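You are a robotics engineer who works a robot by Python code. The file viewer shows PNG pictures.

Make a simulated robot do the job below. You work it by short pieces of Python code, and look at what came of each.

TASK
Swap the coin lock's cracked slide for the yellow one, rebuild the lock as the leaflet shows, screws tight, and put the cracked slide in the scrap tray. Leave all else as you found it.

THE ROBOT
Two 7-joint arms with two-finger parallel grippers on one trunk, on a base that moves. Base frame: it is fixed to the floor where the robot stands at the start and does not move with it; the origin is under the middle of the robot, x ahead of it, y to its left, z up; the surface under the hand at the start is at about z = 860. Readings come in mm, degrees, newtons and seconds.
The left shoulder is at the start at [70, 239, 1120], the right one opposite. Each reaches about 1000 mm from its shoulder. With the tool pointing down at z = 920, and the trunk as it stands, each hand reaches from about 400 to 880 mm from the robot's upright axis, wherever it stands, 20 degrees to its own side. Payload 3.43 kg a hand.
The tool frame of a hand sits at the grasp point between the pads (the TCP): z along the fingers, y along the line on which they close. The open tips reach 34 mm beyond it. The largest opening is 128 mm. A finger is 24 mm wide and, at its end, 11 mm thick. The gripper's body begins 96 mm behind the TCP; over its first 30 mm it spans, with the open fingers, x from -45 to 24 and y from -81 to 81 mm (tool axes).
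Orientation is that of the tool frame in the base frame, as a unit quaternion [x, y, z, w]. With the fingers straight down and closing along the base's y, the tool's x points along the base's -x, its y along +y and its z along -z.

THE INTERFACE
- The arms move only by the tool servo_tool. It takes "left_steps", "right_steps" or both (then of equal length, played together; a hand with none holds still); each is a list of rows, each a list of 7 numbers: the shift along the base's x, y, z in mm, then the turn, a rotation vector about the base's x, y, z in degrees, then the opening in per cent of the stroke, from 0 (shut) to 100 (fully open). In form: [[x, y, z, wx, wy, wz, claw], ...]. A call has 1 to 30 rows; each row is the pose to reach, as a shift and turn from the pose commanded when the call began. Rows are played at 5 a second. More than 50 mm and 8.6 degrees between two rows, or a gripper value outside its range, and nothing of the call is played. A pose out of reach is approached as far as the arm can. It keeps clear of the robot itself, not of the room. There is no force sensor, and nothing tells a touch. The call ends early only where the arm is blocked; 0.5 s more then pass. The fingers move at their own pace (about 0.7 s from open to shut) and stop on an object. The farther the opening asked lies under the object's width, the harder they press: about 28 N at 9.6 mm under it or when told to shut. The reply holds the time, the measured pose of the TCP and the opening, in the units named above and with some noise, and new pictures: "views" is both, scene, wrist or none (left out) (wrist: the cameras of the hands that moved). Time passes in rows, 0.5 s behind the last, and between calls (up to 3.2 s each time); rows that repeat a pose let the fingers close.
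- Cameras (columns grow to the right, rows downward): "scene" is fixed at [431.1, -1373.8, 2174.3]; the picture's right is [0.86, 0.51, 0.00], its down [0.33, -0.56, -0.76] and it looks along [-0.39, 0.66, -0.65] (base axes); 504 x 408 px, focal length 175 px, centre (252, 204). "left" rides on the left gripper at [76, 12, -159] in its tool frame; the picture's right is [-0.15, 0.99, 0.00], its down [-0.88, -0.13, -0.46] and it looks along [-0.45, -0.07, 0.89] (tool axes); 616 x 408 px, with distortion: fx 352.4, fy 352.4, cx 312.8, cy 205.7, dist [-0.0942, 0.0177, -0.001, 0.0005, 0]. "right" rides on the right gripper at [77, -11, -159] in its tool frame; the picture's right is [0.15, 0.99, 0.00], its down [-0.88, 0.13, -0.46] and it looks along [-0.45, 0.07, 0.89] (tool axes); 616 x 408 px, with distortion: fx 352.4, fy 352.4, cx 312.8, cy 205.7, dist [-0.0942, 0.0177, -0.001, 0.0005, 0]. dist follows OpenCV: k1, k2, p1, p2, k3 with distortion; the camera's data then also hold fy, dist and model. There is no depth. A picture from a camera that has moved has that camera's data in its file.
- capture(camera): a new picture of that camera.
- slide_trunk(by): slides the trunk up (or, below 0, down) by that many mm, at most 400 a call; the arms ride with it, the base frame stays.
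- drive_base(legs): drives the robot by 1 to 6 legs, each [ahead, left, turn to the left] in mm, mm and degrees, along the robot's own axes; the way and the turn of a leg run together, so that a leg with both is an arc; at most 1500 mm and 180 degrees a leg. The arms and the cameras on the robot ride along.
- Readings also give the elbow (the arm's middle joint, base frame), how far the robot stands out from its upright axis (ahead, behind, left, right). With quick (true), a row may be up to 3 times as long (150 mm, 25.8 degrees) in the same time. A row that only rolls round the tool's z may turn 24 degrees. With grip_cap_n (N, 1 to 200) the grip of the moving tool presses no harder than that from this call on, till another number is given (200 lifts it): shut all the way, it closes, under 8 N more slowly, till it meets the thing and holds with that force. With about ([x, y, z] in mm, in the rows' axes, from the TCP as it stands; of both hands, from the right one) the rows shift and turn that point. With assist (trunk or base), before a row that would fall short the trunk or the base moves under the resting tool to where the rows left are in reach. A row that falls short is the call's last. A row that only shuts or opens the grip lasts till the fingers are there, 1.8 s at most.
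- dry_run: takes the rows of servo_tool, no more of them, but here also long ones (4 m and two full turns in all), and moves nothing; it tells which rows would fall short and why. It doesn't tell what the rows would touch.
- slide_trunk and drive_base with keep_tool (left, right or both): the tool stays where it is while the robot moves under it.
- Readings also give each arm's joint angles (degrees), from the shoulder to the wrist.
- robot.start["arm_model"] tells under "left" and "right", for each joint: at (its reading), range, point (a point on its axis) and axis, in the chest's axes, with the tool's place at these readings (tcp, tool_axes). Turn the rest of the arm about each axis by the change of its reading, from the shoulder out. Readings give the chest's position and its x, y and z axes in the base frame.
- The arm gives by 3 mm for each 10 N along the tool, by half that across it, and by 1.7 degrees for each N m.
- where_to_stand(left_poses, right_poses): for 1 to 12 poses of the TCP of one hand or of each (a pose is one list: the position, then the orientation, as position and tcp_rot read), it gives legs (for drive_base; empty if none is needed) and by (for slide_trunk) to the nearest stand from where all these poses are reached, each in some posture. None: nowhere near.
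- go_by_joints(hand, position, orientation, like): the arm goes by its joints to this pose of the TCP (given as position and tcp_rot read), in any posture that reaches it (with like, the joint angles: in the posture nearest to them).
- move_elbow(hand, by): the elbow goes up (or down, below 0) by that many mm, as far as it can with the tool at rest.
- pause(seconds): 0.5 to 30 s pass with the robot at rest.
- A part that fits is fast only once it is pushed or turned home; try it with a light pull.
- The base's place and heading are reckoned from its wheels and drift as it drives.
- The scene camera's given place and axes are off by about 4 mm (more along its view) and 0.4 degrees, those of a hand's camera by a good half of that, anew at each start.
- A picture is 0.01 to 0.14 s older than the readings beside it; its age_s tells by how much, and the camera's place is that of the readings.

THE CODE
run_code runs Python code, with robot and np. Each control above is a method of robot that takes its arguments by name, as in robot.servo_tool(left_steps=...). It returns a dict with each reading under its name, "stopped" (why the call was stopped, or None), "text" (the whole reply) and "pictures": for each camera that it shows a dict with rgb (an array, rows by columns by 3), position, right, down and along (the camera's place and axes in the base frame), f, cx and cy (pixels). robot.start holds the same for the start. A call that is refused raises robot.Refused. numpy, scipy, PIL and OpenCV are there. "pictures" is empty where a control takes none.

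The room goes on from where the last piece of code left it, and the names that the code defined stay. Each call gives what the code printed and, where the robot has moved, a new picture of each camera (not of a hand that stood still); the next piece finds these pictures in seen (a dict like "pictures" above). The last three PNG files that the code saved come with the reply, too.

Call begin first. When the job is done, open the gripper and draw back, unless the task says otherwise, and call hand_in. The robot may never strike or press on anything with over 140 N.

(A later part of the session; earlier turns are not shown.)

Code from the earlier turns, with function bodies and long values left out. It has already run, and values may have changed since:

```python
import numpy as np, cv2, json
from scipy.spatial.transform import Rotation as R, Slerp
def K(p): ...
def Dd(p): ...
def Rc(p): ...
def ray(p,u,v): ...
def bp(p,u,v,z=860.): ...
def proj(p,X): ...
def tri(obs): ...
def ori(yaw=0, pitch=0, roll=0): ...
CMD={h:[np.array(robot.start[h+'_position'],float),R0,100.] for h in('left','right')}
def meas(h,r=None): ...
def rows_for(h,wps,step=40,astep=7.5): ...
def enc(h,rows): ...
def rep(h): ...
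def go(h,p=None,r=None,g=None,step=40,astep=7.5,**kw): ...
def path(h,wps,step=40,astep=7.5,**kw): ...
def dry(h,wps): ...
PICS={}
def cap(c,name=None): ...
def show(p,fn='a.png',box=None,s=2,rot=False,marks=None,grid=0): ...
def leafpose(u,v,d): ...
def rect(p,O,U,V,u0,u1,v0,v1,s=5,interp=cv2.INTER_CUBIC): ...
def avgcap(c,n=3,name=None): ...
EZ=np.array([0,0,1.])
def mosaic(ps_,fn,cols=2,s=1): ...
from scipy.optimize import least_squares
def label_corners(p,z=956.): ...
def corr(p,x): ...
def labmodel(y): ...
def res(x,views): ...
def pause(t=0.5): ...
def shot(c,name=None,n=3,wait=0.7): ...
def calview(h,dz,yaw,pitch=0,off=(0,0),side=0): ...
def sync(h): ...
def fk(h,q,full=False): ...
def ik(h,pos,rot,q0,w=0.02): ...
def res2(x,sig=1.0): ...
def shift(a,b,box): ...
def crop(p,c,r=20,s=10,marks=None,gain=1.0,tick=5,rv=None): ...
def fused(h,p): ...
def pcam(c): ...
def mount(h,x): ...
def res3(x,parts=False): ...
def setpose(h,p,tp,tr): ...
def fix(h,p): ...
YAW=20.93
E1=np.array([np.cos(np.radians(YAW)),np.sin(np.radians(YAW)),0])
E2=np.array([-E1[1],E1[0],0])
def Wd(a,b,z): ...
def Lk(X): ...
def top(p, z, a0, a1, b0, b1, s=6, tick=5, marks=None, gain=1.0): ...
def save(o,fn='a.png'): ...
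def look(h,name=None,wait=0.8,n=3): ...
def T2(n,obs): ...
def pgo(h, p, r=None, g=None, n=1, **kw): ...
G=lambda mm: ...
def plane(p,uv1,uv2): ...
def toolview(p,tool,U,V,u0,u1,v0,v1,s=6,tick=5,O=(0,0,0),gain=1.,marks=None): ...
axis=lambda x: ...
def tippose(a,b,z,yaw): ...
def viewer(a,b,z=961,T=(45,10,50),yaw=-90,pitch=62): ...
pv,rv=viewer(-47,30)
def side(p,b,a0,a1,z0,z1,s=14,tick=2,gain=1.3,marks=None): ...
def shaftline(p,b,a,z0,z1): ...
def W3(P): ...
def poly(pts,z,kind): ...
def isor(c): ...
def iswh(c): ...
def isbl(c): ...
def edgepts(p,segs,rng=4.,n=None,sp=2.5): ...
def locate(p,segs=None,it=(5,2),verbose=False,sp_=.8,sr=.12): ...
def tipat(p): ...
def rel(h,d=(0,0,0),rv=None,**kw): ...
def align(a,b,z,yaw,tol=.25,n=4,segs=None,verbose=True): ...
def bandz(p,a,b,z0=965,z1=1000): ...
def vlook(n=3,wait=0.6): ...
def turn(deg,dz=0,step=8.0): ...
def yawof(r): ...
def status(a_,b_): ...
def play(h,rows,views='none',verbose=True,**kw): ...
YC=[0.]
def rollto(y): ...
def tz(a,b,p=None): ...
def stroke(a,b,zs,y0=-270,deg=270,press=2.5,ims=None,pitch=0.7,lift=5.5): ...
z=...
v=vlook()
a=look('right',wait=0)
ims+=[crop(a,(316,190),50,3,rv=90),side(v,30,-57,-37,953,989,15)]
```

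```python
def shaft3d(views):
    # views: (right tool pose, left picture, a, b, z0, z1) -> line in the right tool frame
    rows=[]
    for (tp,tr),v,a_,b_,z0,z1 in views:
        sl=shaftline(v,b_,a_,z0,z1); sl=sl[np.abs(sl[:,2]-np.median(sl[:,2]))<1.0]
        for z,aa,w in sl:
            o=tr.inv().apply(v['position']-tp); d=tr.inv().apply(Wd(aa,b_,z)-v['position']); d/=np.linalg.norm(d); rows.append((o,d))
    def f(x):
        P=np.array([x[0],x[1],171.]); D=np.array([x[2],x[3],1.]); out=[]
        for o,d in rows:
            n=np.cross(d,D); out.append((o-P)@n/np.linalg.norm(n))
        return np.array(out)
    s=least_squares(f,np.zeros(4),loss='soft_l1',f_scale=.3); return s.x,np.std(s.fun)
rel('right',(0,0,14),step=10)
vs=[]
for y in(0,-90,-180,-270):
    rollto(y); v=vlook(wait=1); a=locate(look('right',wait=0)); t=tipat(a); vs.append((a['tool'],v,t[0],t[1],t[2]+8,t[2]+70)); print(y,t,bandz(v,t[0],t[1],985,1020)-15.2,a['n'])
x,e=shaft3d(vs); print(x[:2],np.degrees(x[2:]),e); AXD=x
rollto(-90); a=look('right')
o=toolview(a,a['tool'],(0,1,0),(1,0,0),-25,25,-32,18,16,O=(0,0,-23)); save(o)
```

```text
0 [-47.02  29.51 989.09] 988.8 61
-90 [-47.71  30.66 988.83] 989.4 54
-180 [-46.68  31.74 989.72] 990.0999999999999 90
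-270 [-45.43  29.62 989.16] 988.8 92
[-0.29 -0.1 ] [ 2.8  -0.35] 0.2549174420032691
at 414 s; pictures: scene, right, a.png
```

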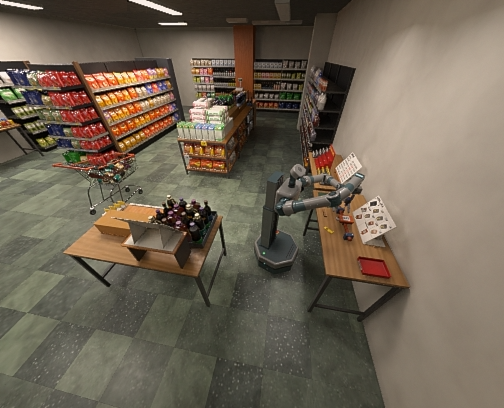

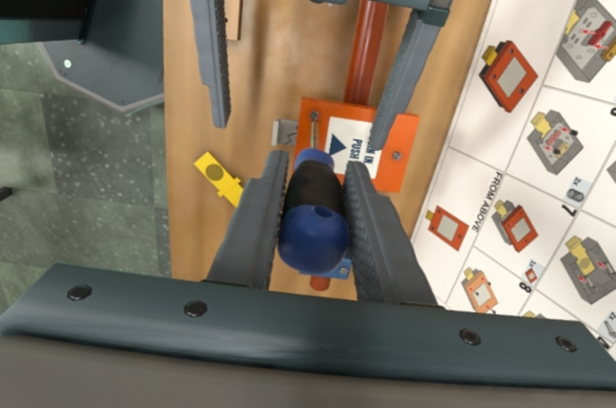

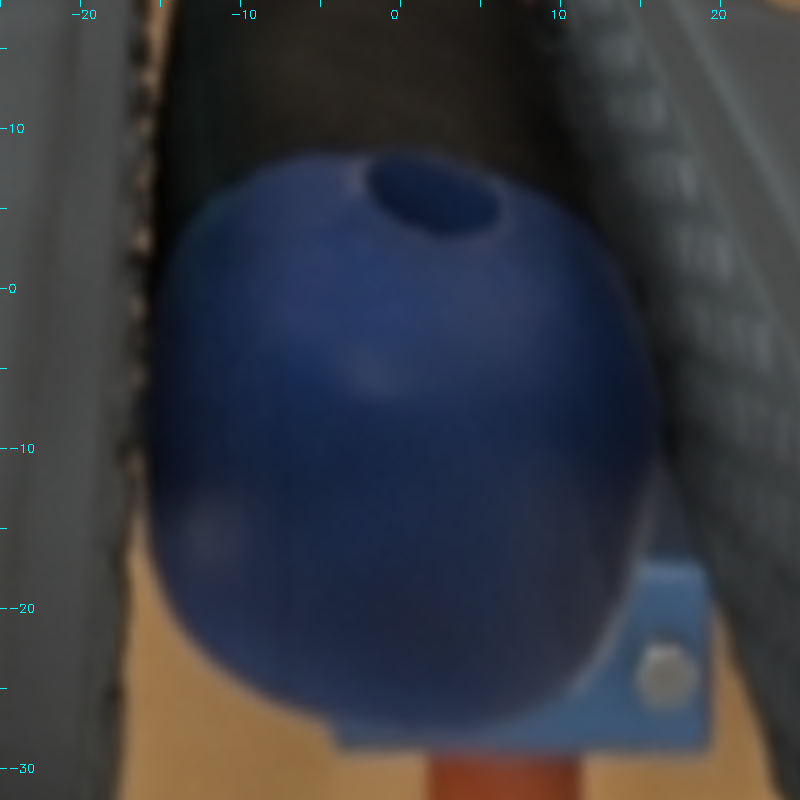

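```python
def comp(A,B): return (A[0]+A[1].apply(B[0]),A[1]*B[1])
def inv(A): return (-A[1].inv().apply(A[0]),A[1].inv())
def dframe(x,roll,zt=171.):
    dz=np.array([x[2],x[3],1.]);dz/=np.linalg.norm(dz); dx=np.cross([0,1,0],dz);dx/=np.linalg.norm(dx); dy=np.cross(dz,dx)
    return (np.array([x[0],x[1],171.])+dz*(zt-171)-dz*171,R.from_matrix(np.c_[dx,dy,dz])*R.from_euler('z',roll,degrees=True))
DinR=dframe(AXD,12); print(DinR[0])
REL0=(np.array([-53,0,20.]),R.from_matrix(np.c_[[0,0,-1],[0,1,0],[1,0,0]]))
rL=ori(-90,55); HP=np.array([520,150,1150.]); LP=(HP,rL)
RP=comp(comp(LP,REL0),inv(DinR)); print(RP[0])
path('left',[(pv+rv.apply([0,0,-90]),rv,None),(HP-rL.apply([0,0,130])+[0,30,0],rL,G(50))],step=25)
path('right',[(CMD['right'][0]+[0,-40,60],None,None),(RP[0],RP[1],None)],step=25,astep=6)
a=look('right',wait=1); LPa=comp(comp(a['tool'],DinR),inv(REL0)); print(LPa[0]-HP)
pgo('left',LPa[0]-LPa[1].apply([0,0,60]),LPa[1])
b=look('left'); a=look('right',wait=0)
D=comp(a['tool'],DinR)
save(crop(b,(315,130),80,5,proj(b,[D[0]+D[1].apply([0,0,z]) for z in(-33,53,71,120)]),rv=125))
```

```text
[-8.63  0.94  0.21]
[ 517.28  110.1  1186.49]
left t 417.3 pos [ 518.5  286.6 1223.3] err [-1.5   0.11 -1.26] rerr [0.28 0.   0.  ] w 50.1 J [85.4, 60.8, -43.1, 98.1, 134.3, -91.2, -35.5]
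right t 419.9 pos [ 516.8  108.5 1184.7] err [-0.48 -1.6  -1.79] rerr [-0.16  0.23  0.02] w 32.8 J [114.6, 18.1, -81.9, 98.2, -61.9, 69.1, -17.4]
[-0.46 -1.36 -1.47]
at 425 s; pictures: scene, right, left, a.png
```

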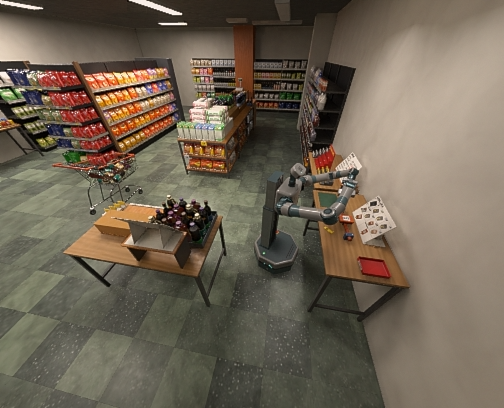

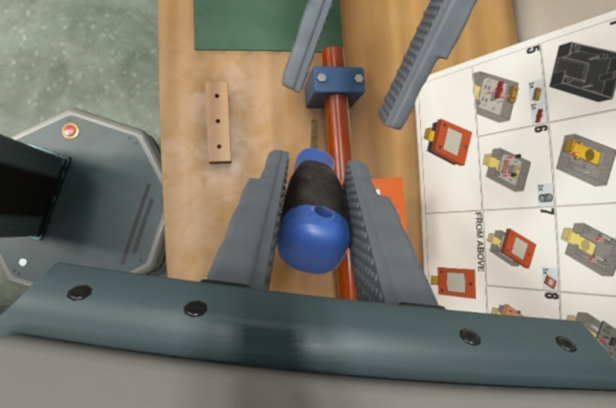

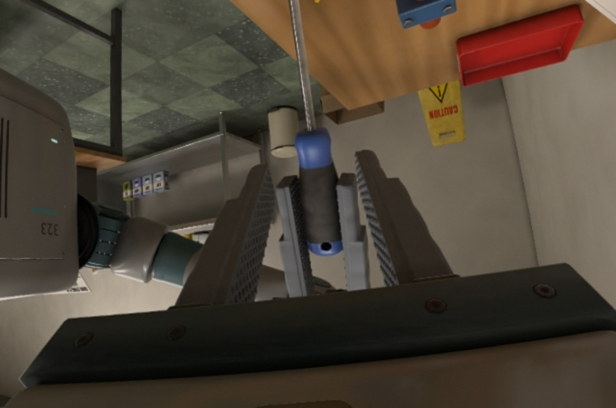

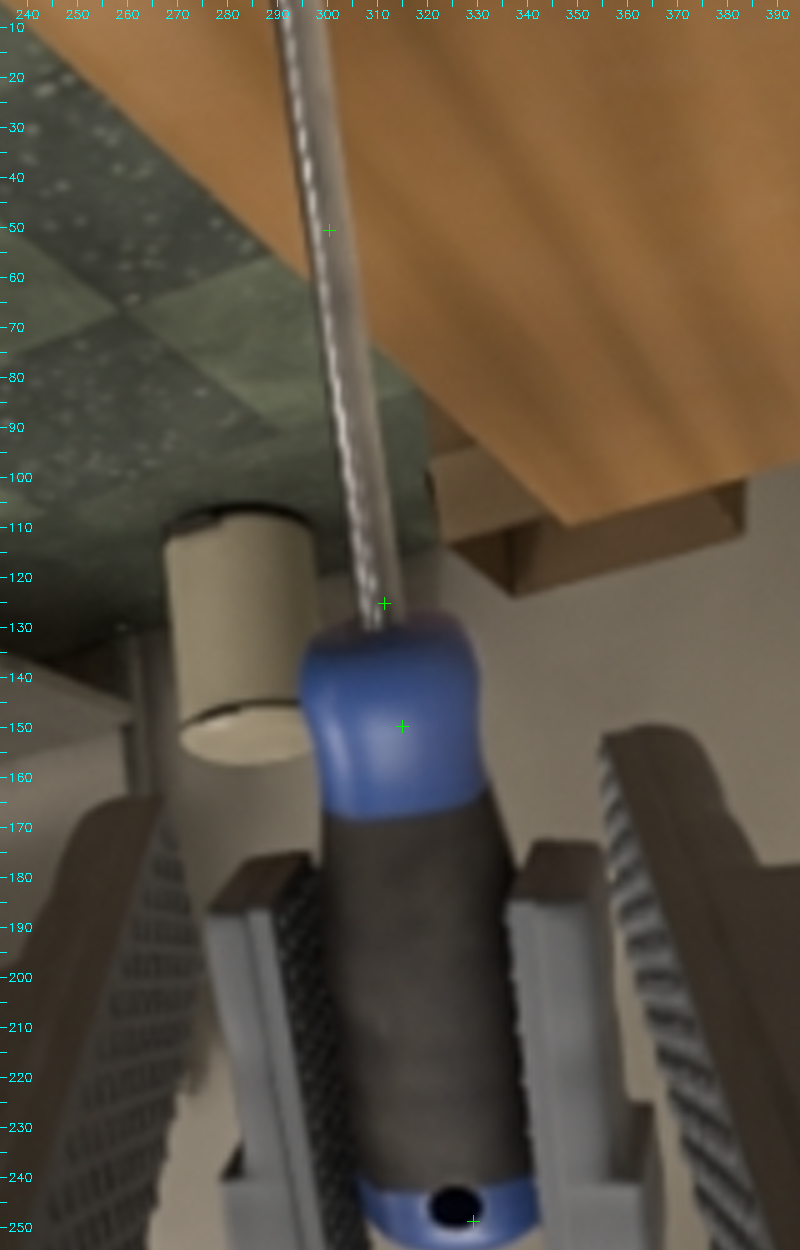

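```python
go('left',CMD['left'][0]+CMD['left'][1].apply([0,0,60]),step=15,verbose=False)
b=look('left')
def shaft_y(b,z=20):
    im=toolview(b,b['tool'],(0,1,0),(1,0,0),-10,10,25,80,8,tick=100,O=(0,0,z)).astype(float); out=[]
    for i in range(40,400,60):
        row=im[i:i+20].mean(0); g=np.linalg.norm(np.gradient(cv2.GaussianBlur(row[None],(0,0),1)[0],axis=0),axis=1)
        k=np.where(g>g.max()*.25)[0]; k=k[k>25]; out.append((round(80-(i+10)/8),round(-10+(k[0]+k[-1])/16,2),(k[-1]-k[0])/8))
    return out
print(shaft_y(b))
save(toolview(b,b['tool'],(0,1,0),(1,0,0),-40,40,-60,70,7,O=(0,0,20)))
```

```text
[(74, np.float64(-0.56), np.float64(2.625)), (66, np.float64(-0.38), np.float64(1.75)), (59, np.float64(-0.75), np.float64(2.5)), (51, np.float64(1.44), np.float64(6.125)), (44, np.float64(1.31), np.float64(6.375)), (36, np.float64(1.25), np.float64(6.5))]
at 427 s; pictures: scene, left, a.png
```

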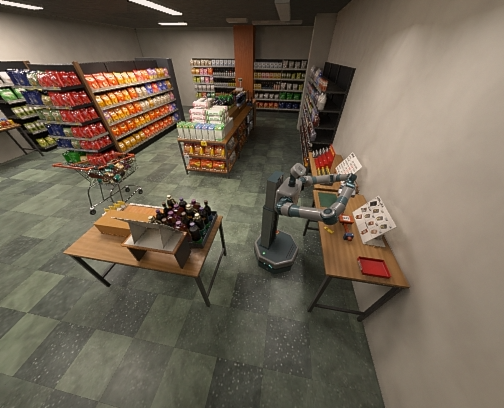

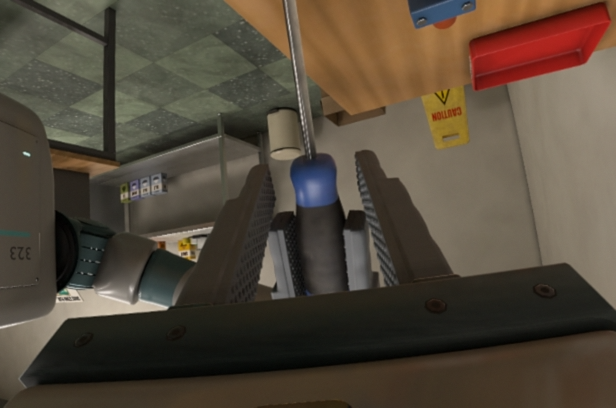

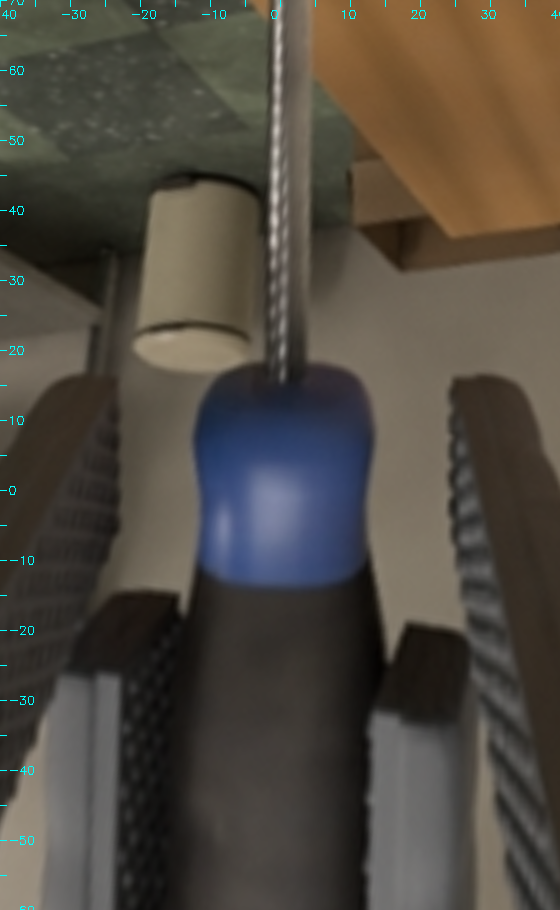

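```python
go('left',CMD['left'][0]+CMD['left'][1].apply([0,0.8,0]),verbose=False)
go('left',g=0,verbose=False); pause(.7); print(meas('left')[2])
assert 22<meas('left')[2]<32
go('right',g=G(48),verbose=False); pause(.5)
Rn=comp((CMD['right'][0],CMD['right'][1]),DinR)
go('right',Rn[0],Rn[1],step=5,astep=4,verbose=False)
a=look('right',wait=1); b=look('left',wait=0)
def handleview(a,fn='a.png'):
    mosaic([toolview(q,q['tool'],(0,1,0),(1,0,0),-20,20,-20,20,10,O=(0,0,z),marks=[(0,0)]) for q in(PICS['h5'],a) for z in(-23,60,171)],fn,3)
handleview(a); print(meas('left')[2],shaft_y(b))
```

```text
25.7
25.7 [(74, np.float64(-1.12), np.float64(2.75)), (66, np.float64(-1.25), np.float64(2.5)), (59, np.float64(-1.31), np.float64(2.375)), (51, np.float64(0.94), np.float64(6.125)), (44, np.float64(0.75), np.float64(6.5)), (36, np.float64(0.75), np.float64(6.5))]
at 433 s; pictures: scene, right, left, a.png
```

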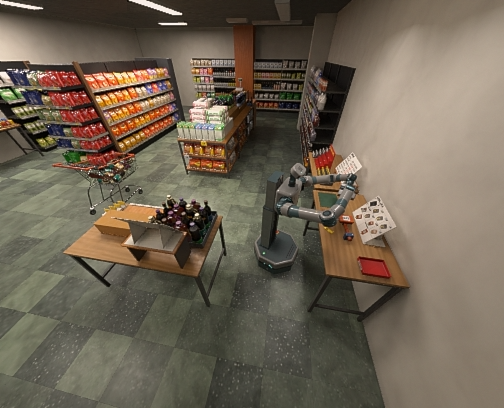

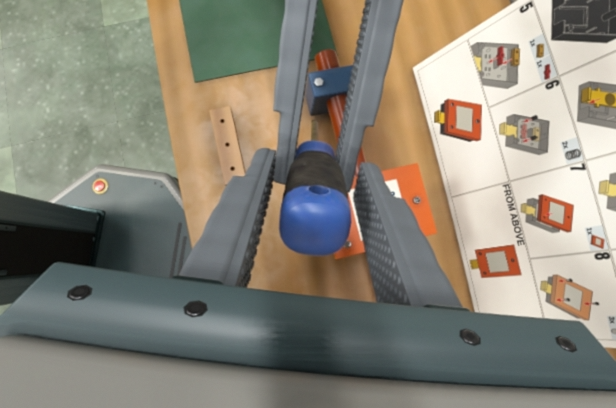

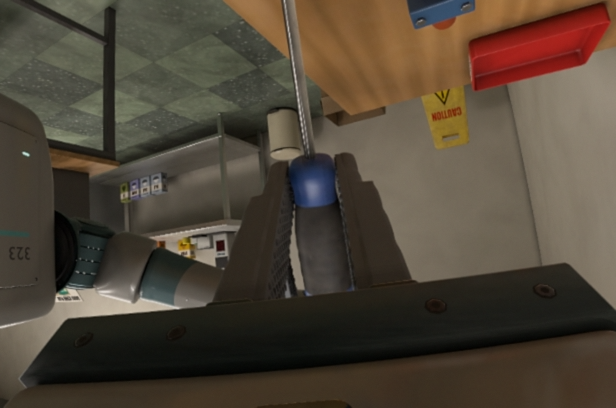

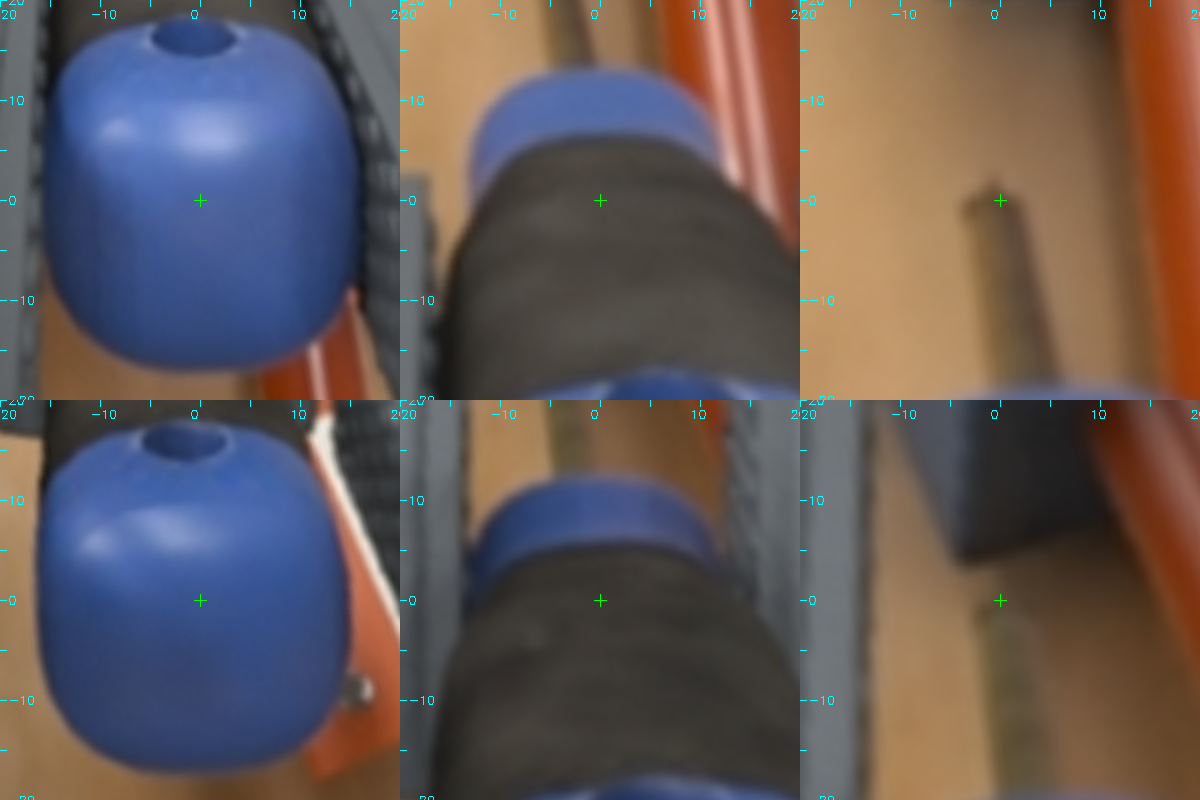

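```python
go('right',g=0,verbose=False); pause(.7); print(meas('right')[2]); assert 29<meas('right')[2]<34
go('left',g=G(60),verbose=False); pause(.5)
go('left',CMD['left'][0]-rL.apply([0,0,90]),step=20,verbose=False)
a=look('right','h6'); handleview(a,'a.png'); print(meas('right')[2])
RPARK=(np.array([560,-200,1200.]),ori(YAW-90))
go('right',*RPARK,step=30,astep=6); YC[0]=-90
path('left',[(Wd(-130,140,1050),ori(YAW-45,20),G(60)),(Wd(-170,130,950),ori(YAW),G(100))])
b1=look('left','blk1'); show(b1,'b.png',s=2,rot=True)
```

```text
31.7
31.7
right t 440.5 pos [ 559.3 -202.  1199.1] err [-0.7 -2.  -0.9] rerr [0.06 0.09 0.1 ] w 31.7 J [124.0, 36.9, -93.7, 94.8, -61.2, 103.9, -50.4]
left t 445.3 pos [405.7 197.6 950.6] err [-0.28 -0.34  0.6 ] rerr [-0.2  -0.15  0.16] w 99.8 J [86.8, 46.9, -75.9, 139.6, 97.2, -99.2, 114.1]
at 446 s; pictures: scene, right, left, a.png, b.png
```

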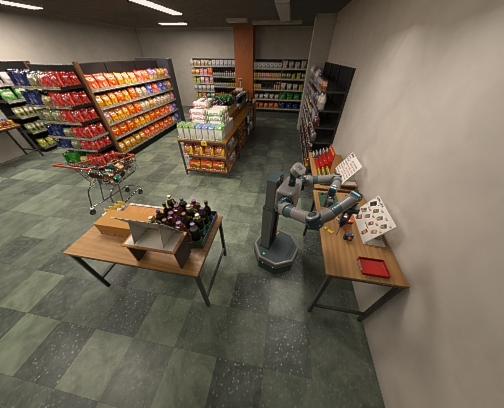

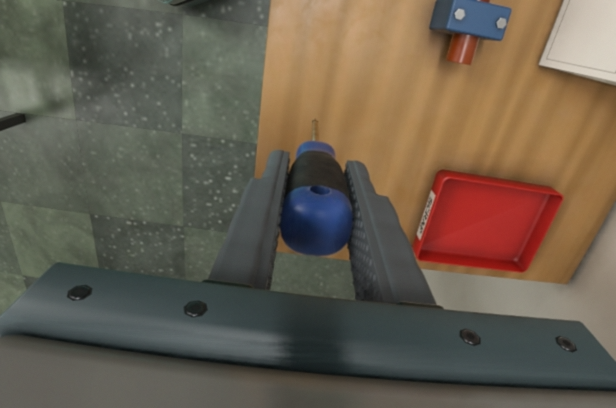

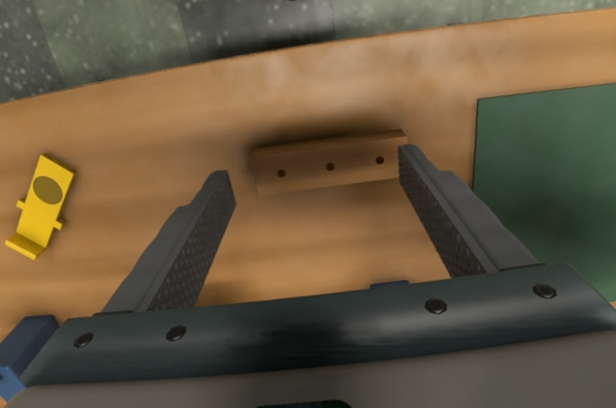

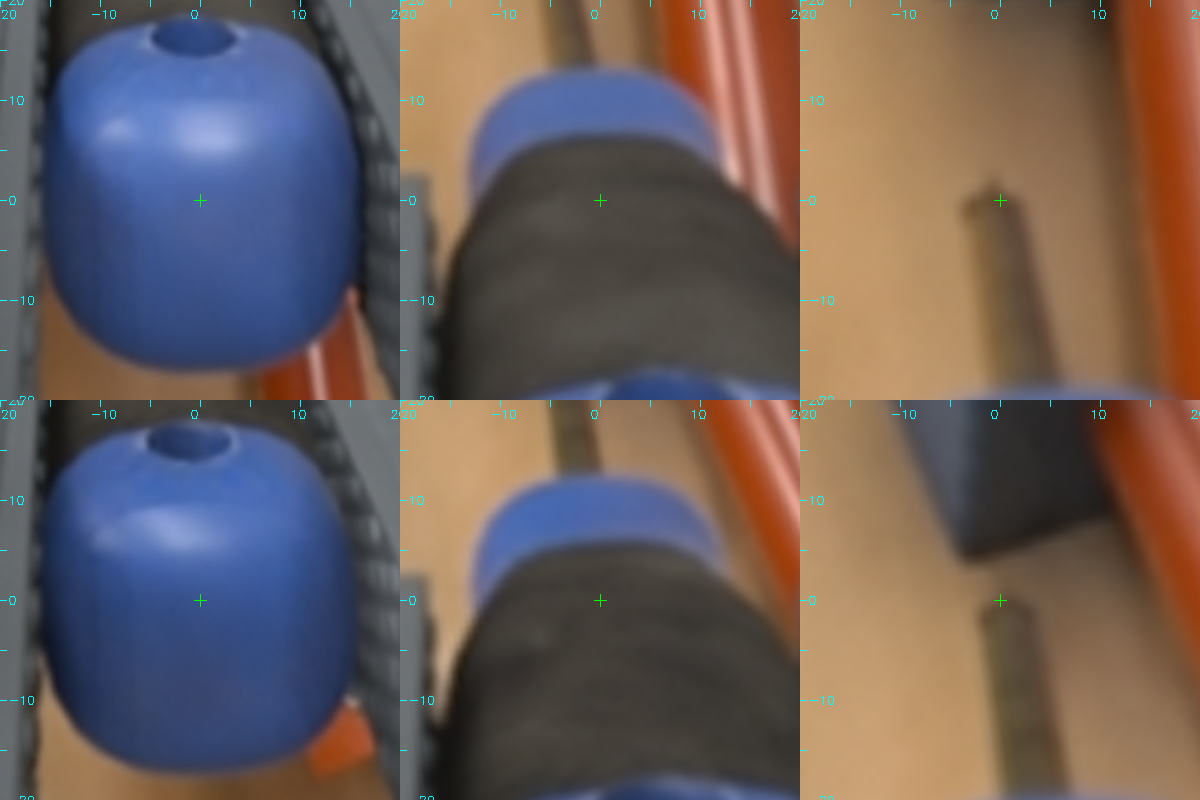

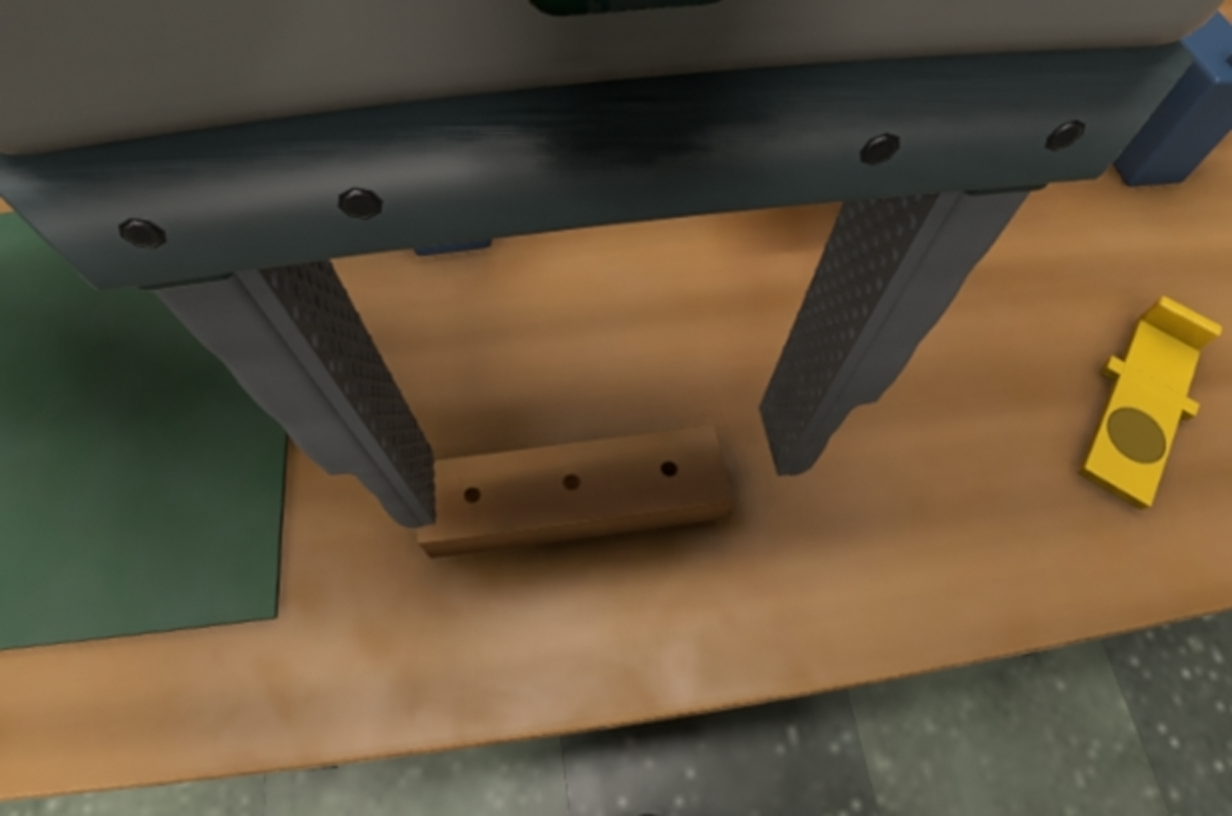

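```python
go('left',Wd(-150,140,950),ori(YAW-90),verbose=False); b2=look('left','blk2')
go('left',Wd(-140,140,945),ori(YAW-170),verbose=False); b3=look('left','blk3')
mosaic([top(q,885,-185,-135,80,200,8) for q in(b1,b2,b3)],'a.png',1)
```

```text
at 454 s; pictures: scene, left, a.png
```

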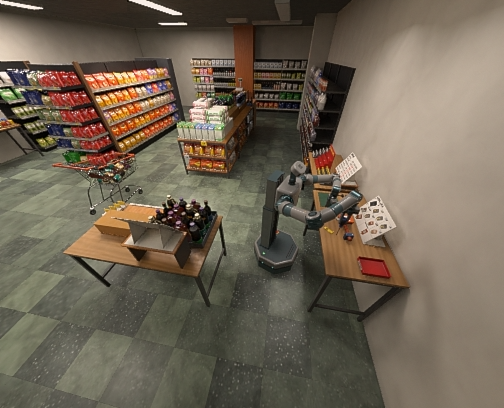

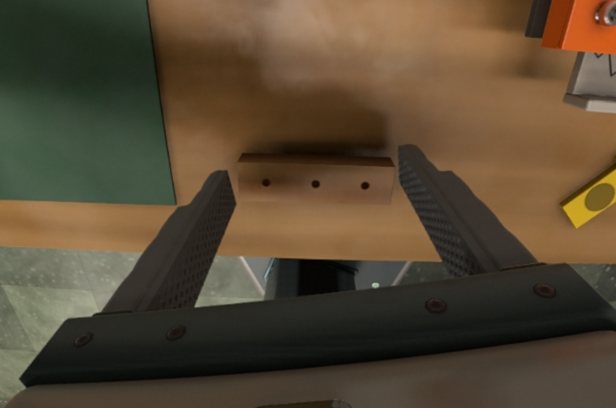

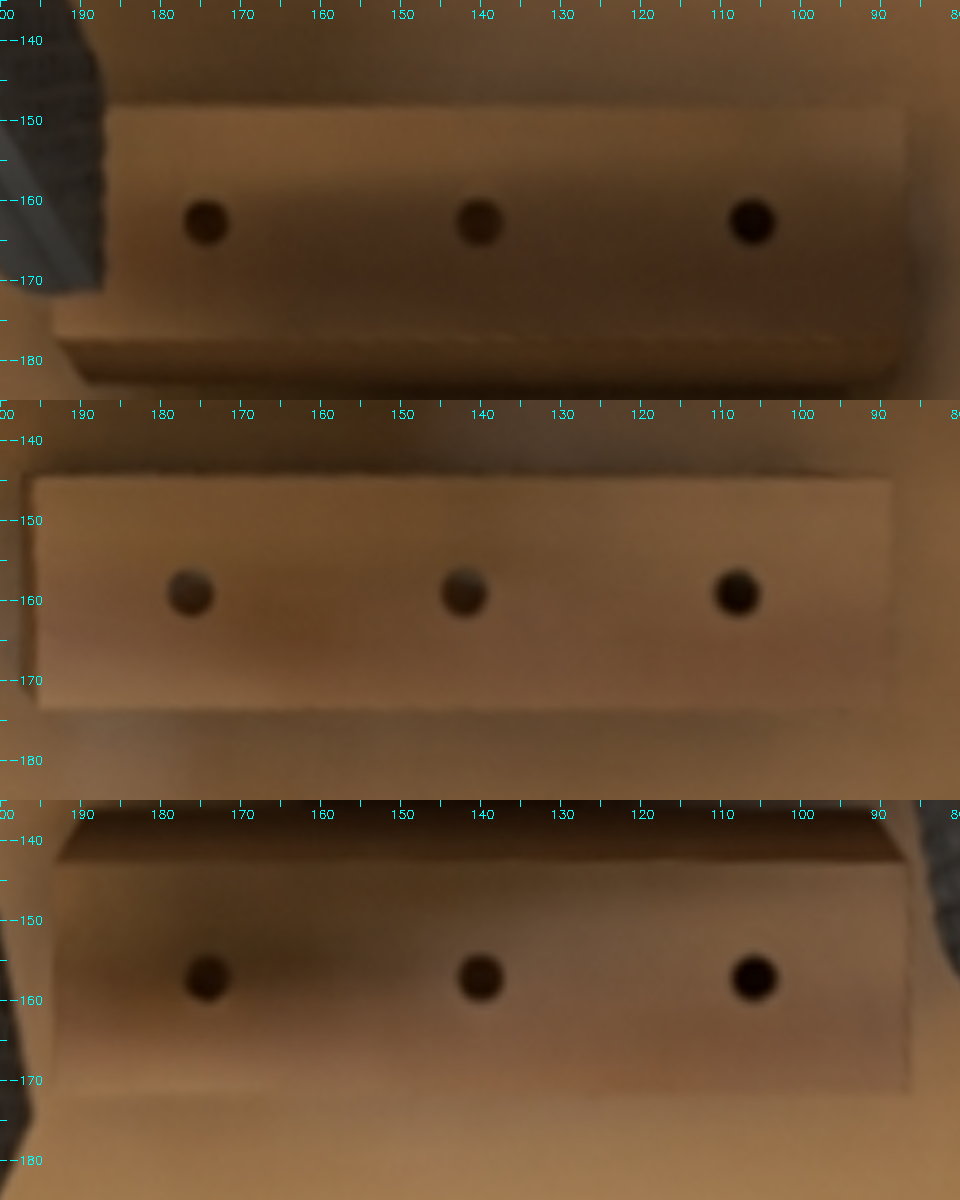

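```python
HOLES=[]
for k,(u1,u2,u3) in enumerate([((-162.8,174.2),(-159.1,176.2),(-157.2,174.0)),((-162.7,140.0),(-159.1,142.0),(-157.2,139.9)),((-162.6,106.0),(-159.1,107.9),(-157.2,105.8))]):
    X,e=tri([(q,*proj(q,Wd(*u,885))[0]) for q,u in zip((b1,b2,b3),(u1,u2,u3))]); HOLES.append(Lk(X)); print(Lk(X),e)
FT=np.array([0,0,33.])
def alignH(h,T,tgt,rt,loc,tol=.25,tolz=.6,n=5,verbose=True,gain=1.,rtol=.4):
    for i in range(n+1):
        p=loc(look(h,n=2,wait=0.8)); tp,tr=p['tool']; e=np.array(tgt)-Lk(tp+tr.apply(T)); re=np.degrees((rt*tr.inv()).as_rotvec())
        if verbose: print(' align',i,e,re,p.get('n'))
        if (np.linalg.norm(e[:2])<tol and abs(e[2])<tolz and np.linalg.norm(re)<rtol*1.5) or i==n: break
        rv=re if np.linalg.norm(re)>rtol else np.zeros(3)
        dr=R.from_rotvec(np.radians(rv)); tipmove=(dr*tr).apply(T)-tr.apply(T)
        g=1. if np.linalg.norm(e)>1.5 else .8
        go(h,CMD[h][0]+g*(e[0]*E1+e[1]*E2+e[2]*EZ)-tipmove,dr*CMD[h][1],verbose=False)
    p['err']=e
    return p
rS=ori(YAW-180)
path('left',[(Wd(-140,120,1030),rS,G(18)),(Wd(-47,30,1030),rS,None),(Wd(-47,30,1003),rS,None)],verbose=False)
p=alignH('left',FT,(-47,30,969),rS,locate)
mosaic([top(p,z,-62,-32,15,45,18,marks=[(-47,30)]) for z in(964.6,)]+[crop(p,(313,165),30,9)],'a.png')
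```

```text
[-160.01  174.98  878.33] [0.26, 0.33, 0.16]
[-159.97  139.82  878.46] [0.22, 0.3, 0.13]
[-159.93  104.8   878.59] [0.25, 0.27, 0.15]
 align 0 [ 1.63 -2.12 -3.33] [-0.2  -0.37 -0.22] 90
 align 1 [-0.06  0.26  0.5 ] [-0.01  0.2   0.3 ] 88
 align 2 [-0.85  0.5   0.34] [-0.03  0.27  0.28] 88
 align 3 [-0.57 -0.25  0.2 ] [-0.03  0.28  0.28] 89
 align 4 [-0.61  0.43  0.03] [0.01 0.24 0.29] 90
 align 5 [-0.46  0.11 -0.06] [0.01 0.23 0.3 ] 89
at 463 s; pictures: scene, left, a.png
```

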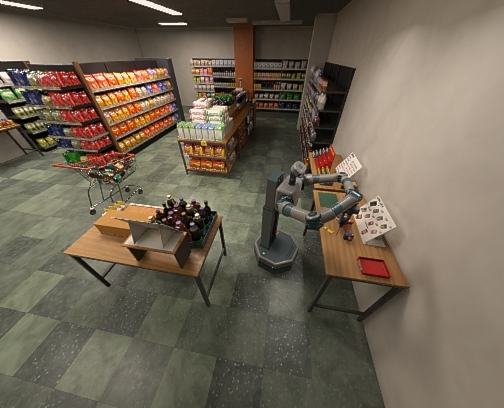

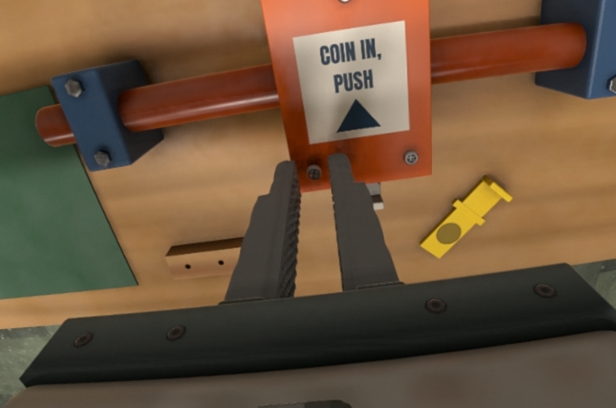

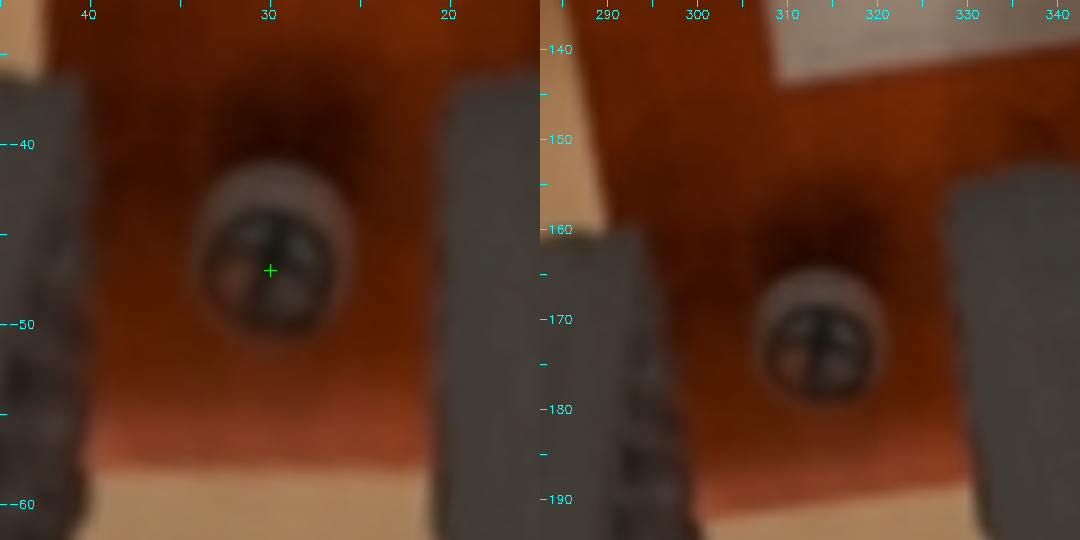

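```python
rel('left',(-0.4,0,-9.3),step=4)
p=locate(look('left')); print(Lk(p['tool'][0]+p['tool'][1].apply(FT)))
go('left',g=0,grip_cap_n=10,verbose=False); p1=locate(look('left',wait=1.2)); print(meas('left')[2],Lk(p1['tool'][0]+p1['tool'][1].apply(FT)))
rel('left',(0,0,3),step=1); p2=locate(look('left')); print(meas('left')[2],Lk(p2['tool'][0]+p2['tool'][1].apply(FT)))
mosaic([crop(q,(313,165),24,9,gain=1.5) for q in(p,p1,p2)],'a.png',3)
```

```text
[-47.94  29.71 959.7 ]
8.0 [-48.07  29.92 959.81]
8.0 [-47.52  29.69 963.25]
at 469 s; pictures: scene, left, a.png
```

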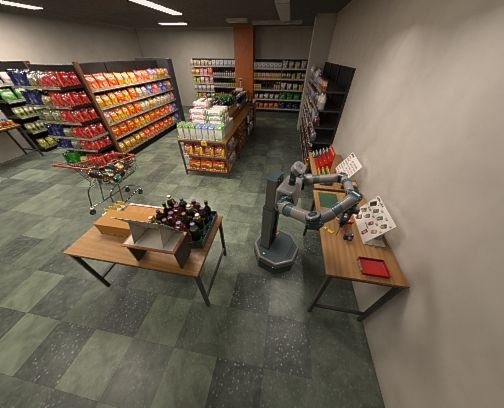

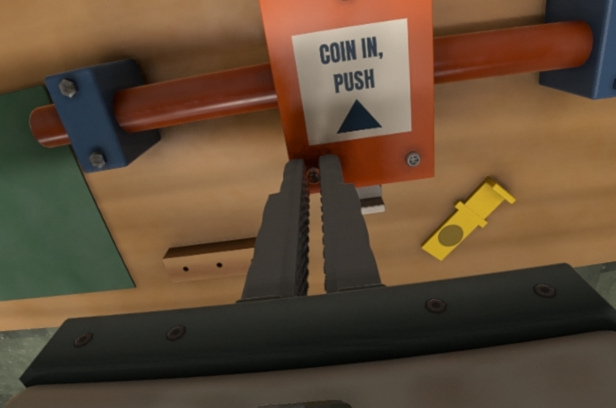

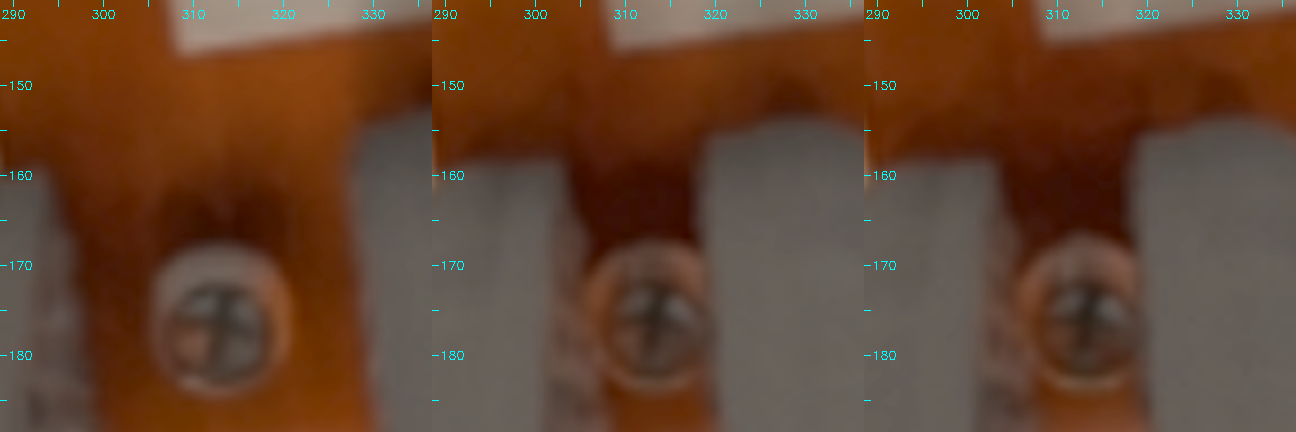

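```python
rel('left',(0,0,7),step=1.5); p3=locate(look('left')); print(meas('left')[2],Lk(p3['tool'][0]+p3['tool'][1].apply(FT)))
rel('left',(0,0,15),step=4); p4=locate(look('left'))
rel('left',(-25,0,0),step=10); p5=locate(look('left'))
mosaic([crop(q,(313,165),24,9,gain=1.5) for q in(p3,p4,p5)],'a.png',3)
save(top(p5,958,-57,-37,20,40,25,tick=1,marks=[(-47,30)],gain=1.3),'b.png')
```

```text
8.0 [-47.59  29.41 969.53]
at 475 s; pictures: scene, left, a.png, b.png
```

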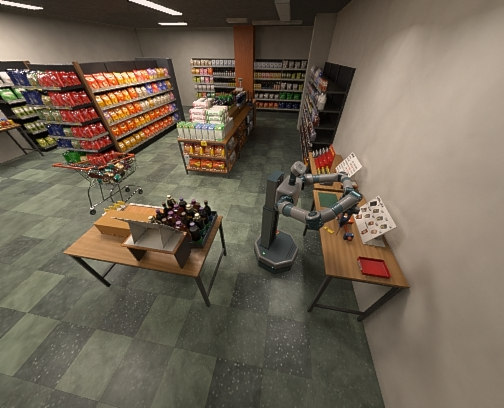

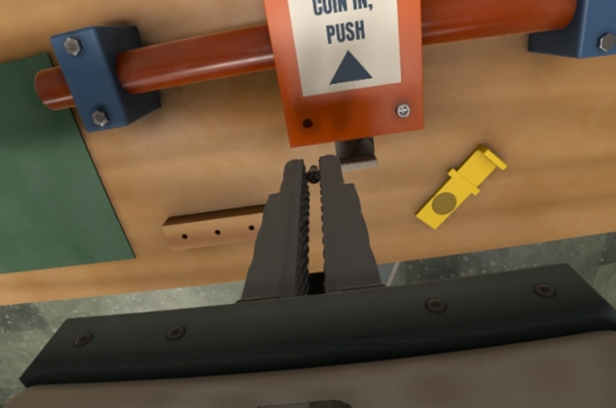

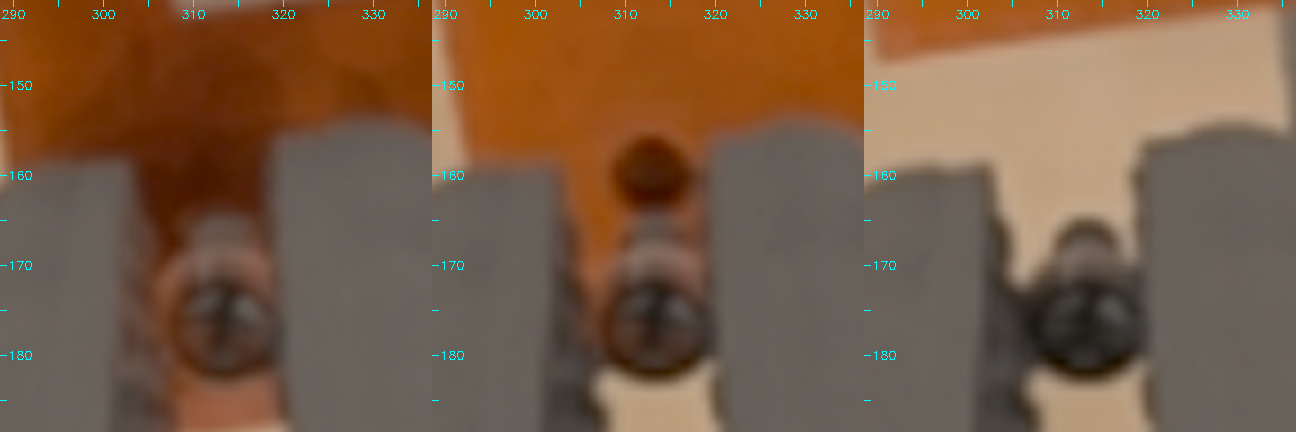

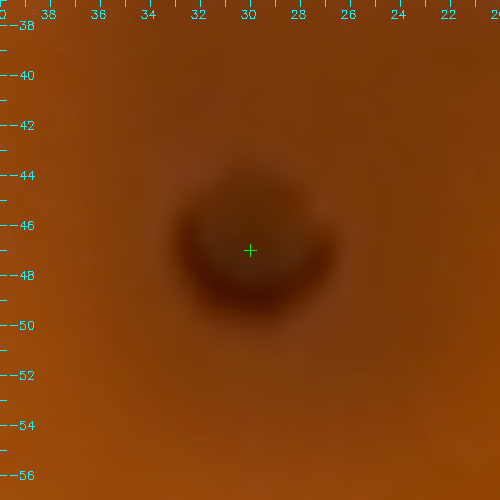

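```python
PS=Wd(-110,30,1100)
go('left',PS+[0,0,33],rS,verbose=False)
rV=ori(YAW-90,-75); pV=PS-rV.apply([58,-5,0])
dry('right',[(pV-rV.apply([0,0,200]),rV,None),(pV,None,None)])
print(Lk(pV),Lk(pV-rV.apply([0,0,200])),Lk(pV+rV.apply([0,0,171])))
```

```text
every row is in reach
[-105.     14.99 1043.98] [-105.   -178.2  1095.74] [-105.    180.16  999.72]
at 476 s; pictures: scene, left
```

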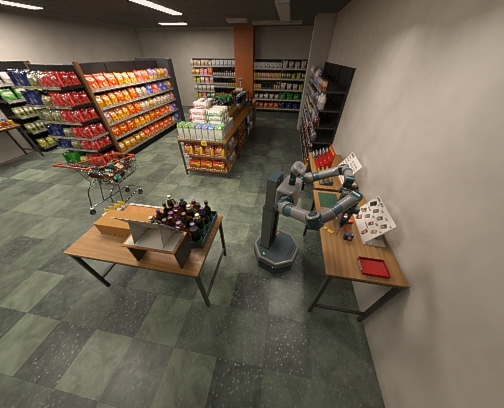

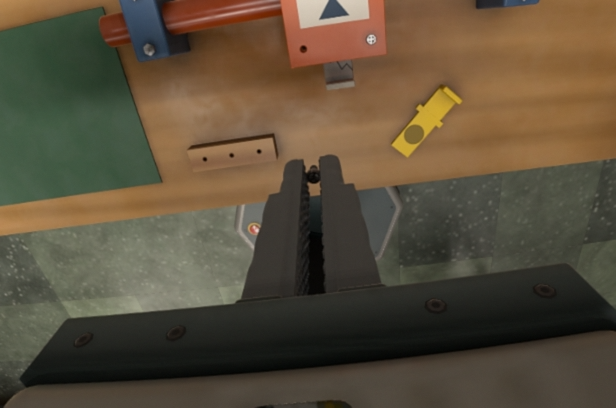

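```python
path('right',[(pV-rV.apply([0,0,200]),rV,None),(pV,None,None)],step=25,astep=6)
a=look('right',wait=1); b=look('left',wait=0)
save(toolview(a,b['tool'],(1,0,0),(0,0,-1),-18,18,-50,-20,25,tick=2,gain=1.3))
o=toolview(b,b['tool'],(0,1,0),(1,0,0),-8,8,-8,8,30,tick=1,O=(0,0,28.3),gain=1.5); o2=toolview(b,b['tool'],(0,1,0),(1,0,0),-8,8,-8,8,30,tick=1,O=(0,0,39),gain=1.5); mosaic([o,o2],'b.png')
```

```text
right t 481.9 pos [ 508.5  113.5 1042.1] err [ 0.73 -0.24 -1.88] rerr [0.08 0.08 0.28] w 31.6 J [79.5, 28.0, -82.8, 102.0, -36.2, 42.2, -66.4]
at 483 s; pictures: scene, right, a.png, b.png
```

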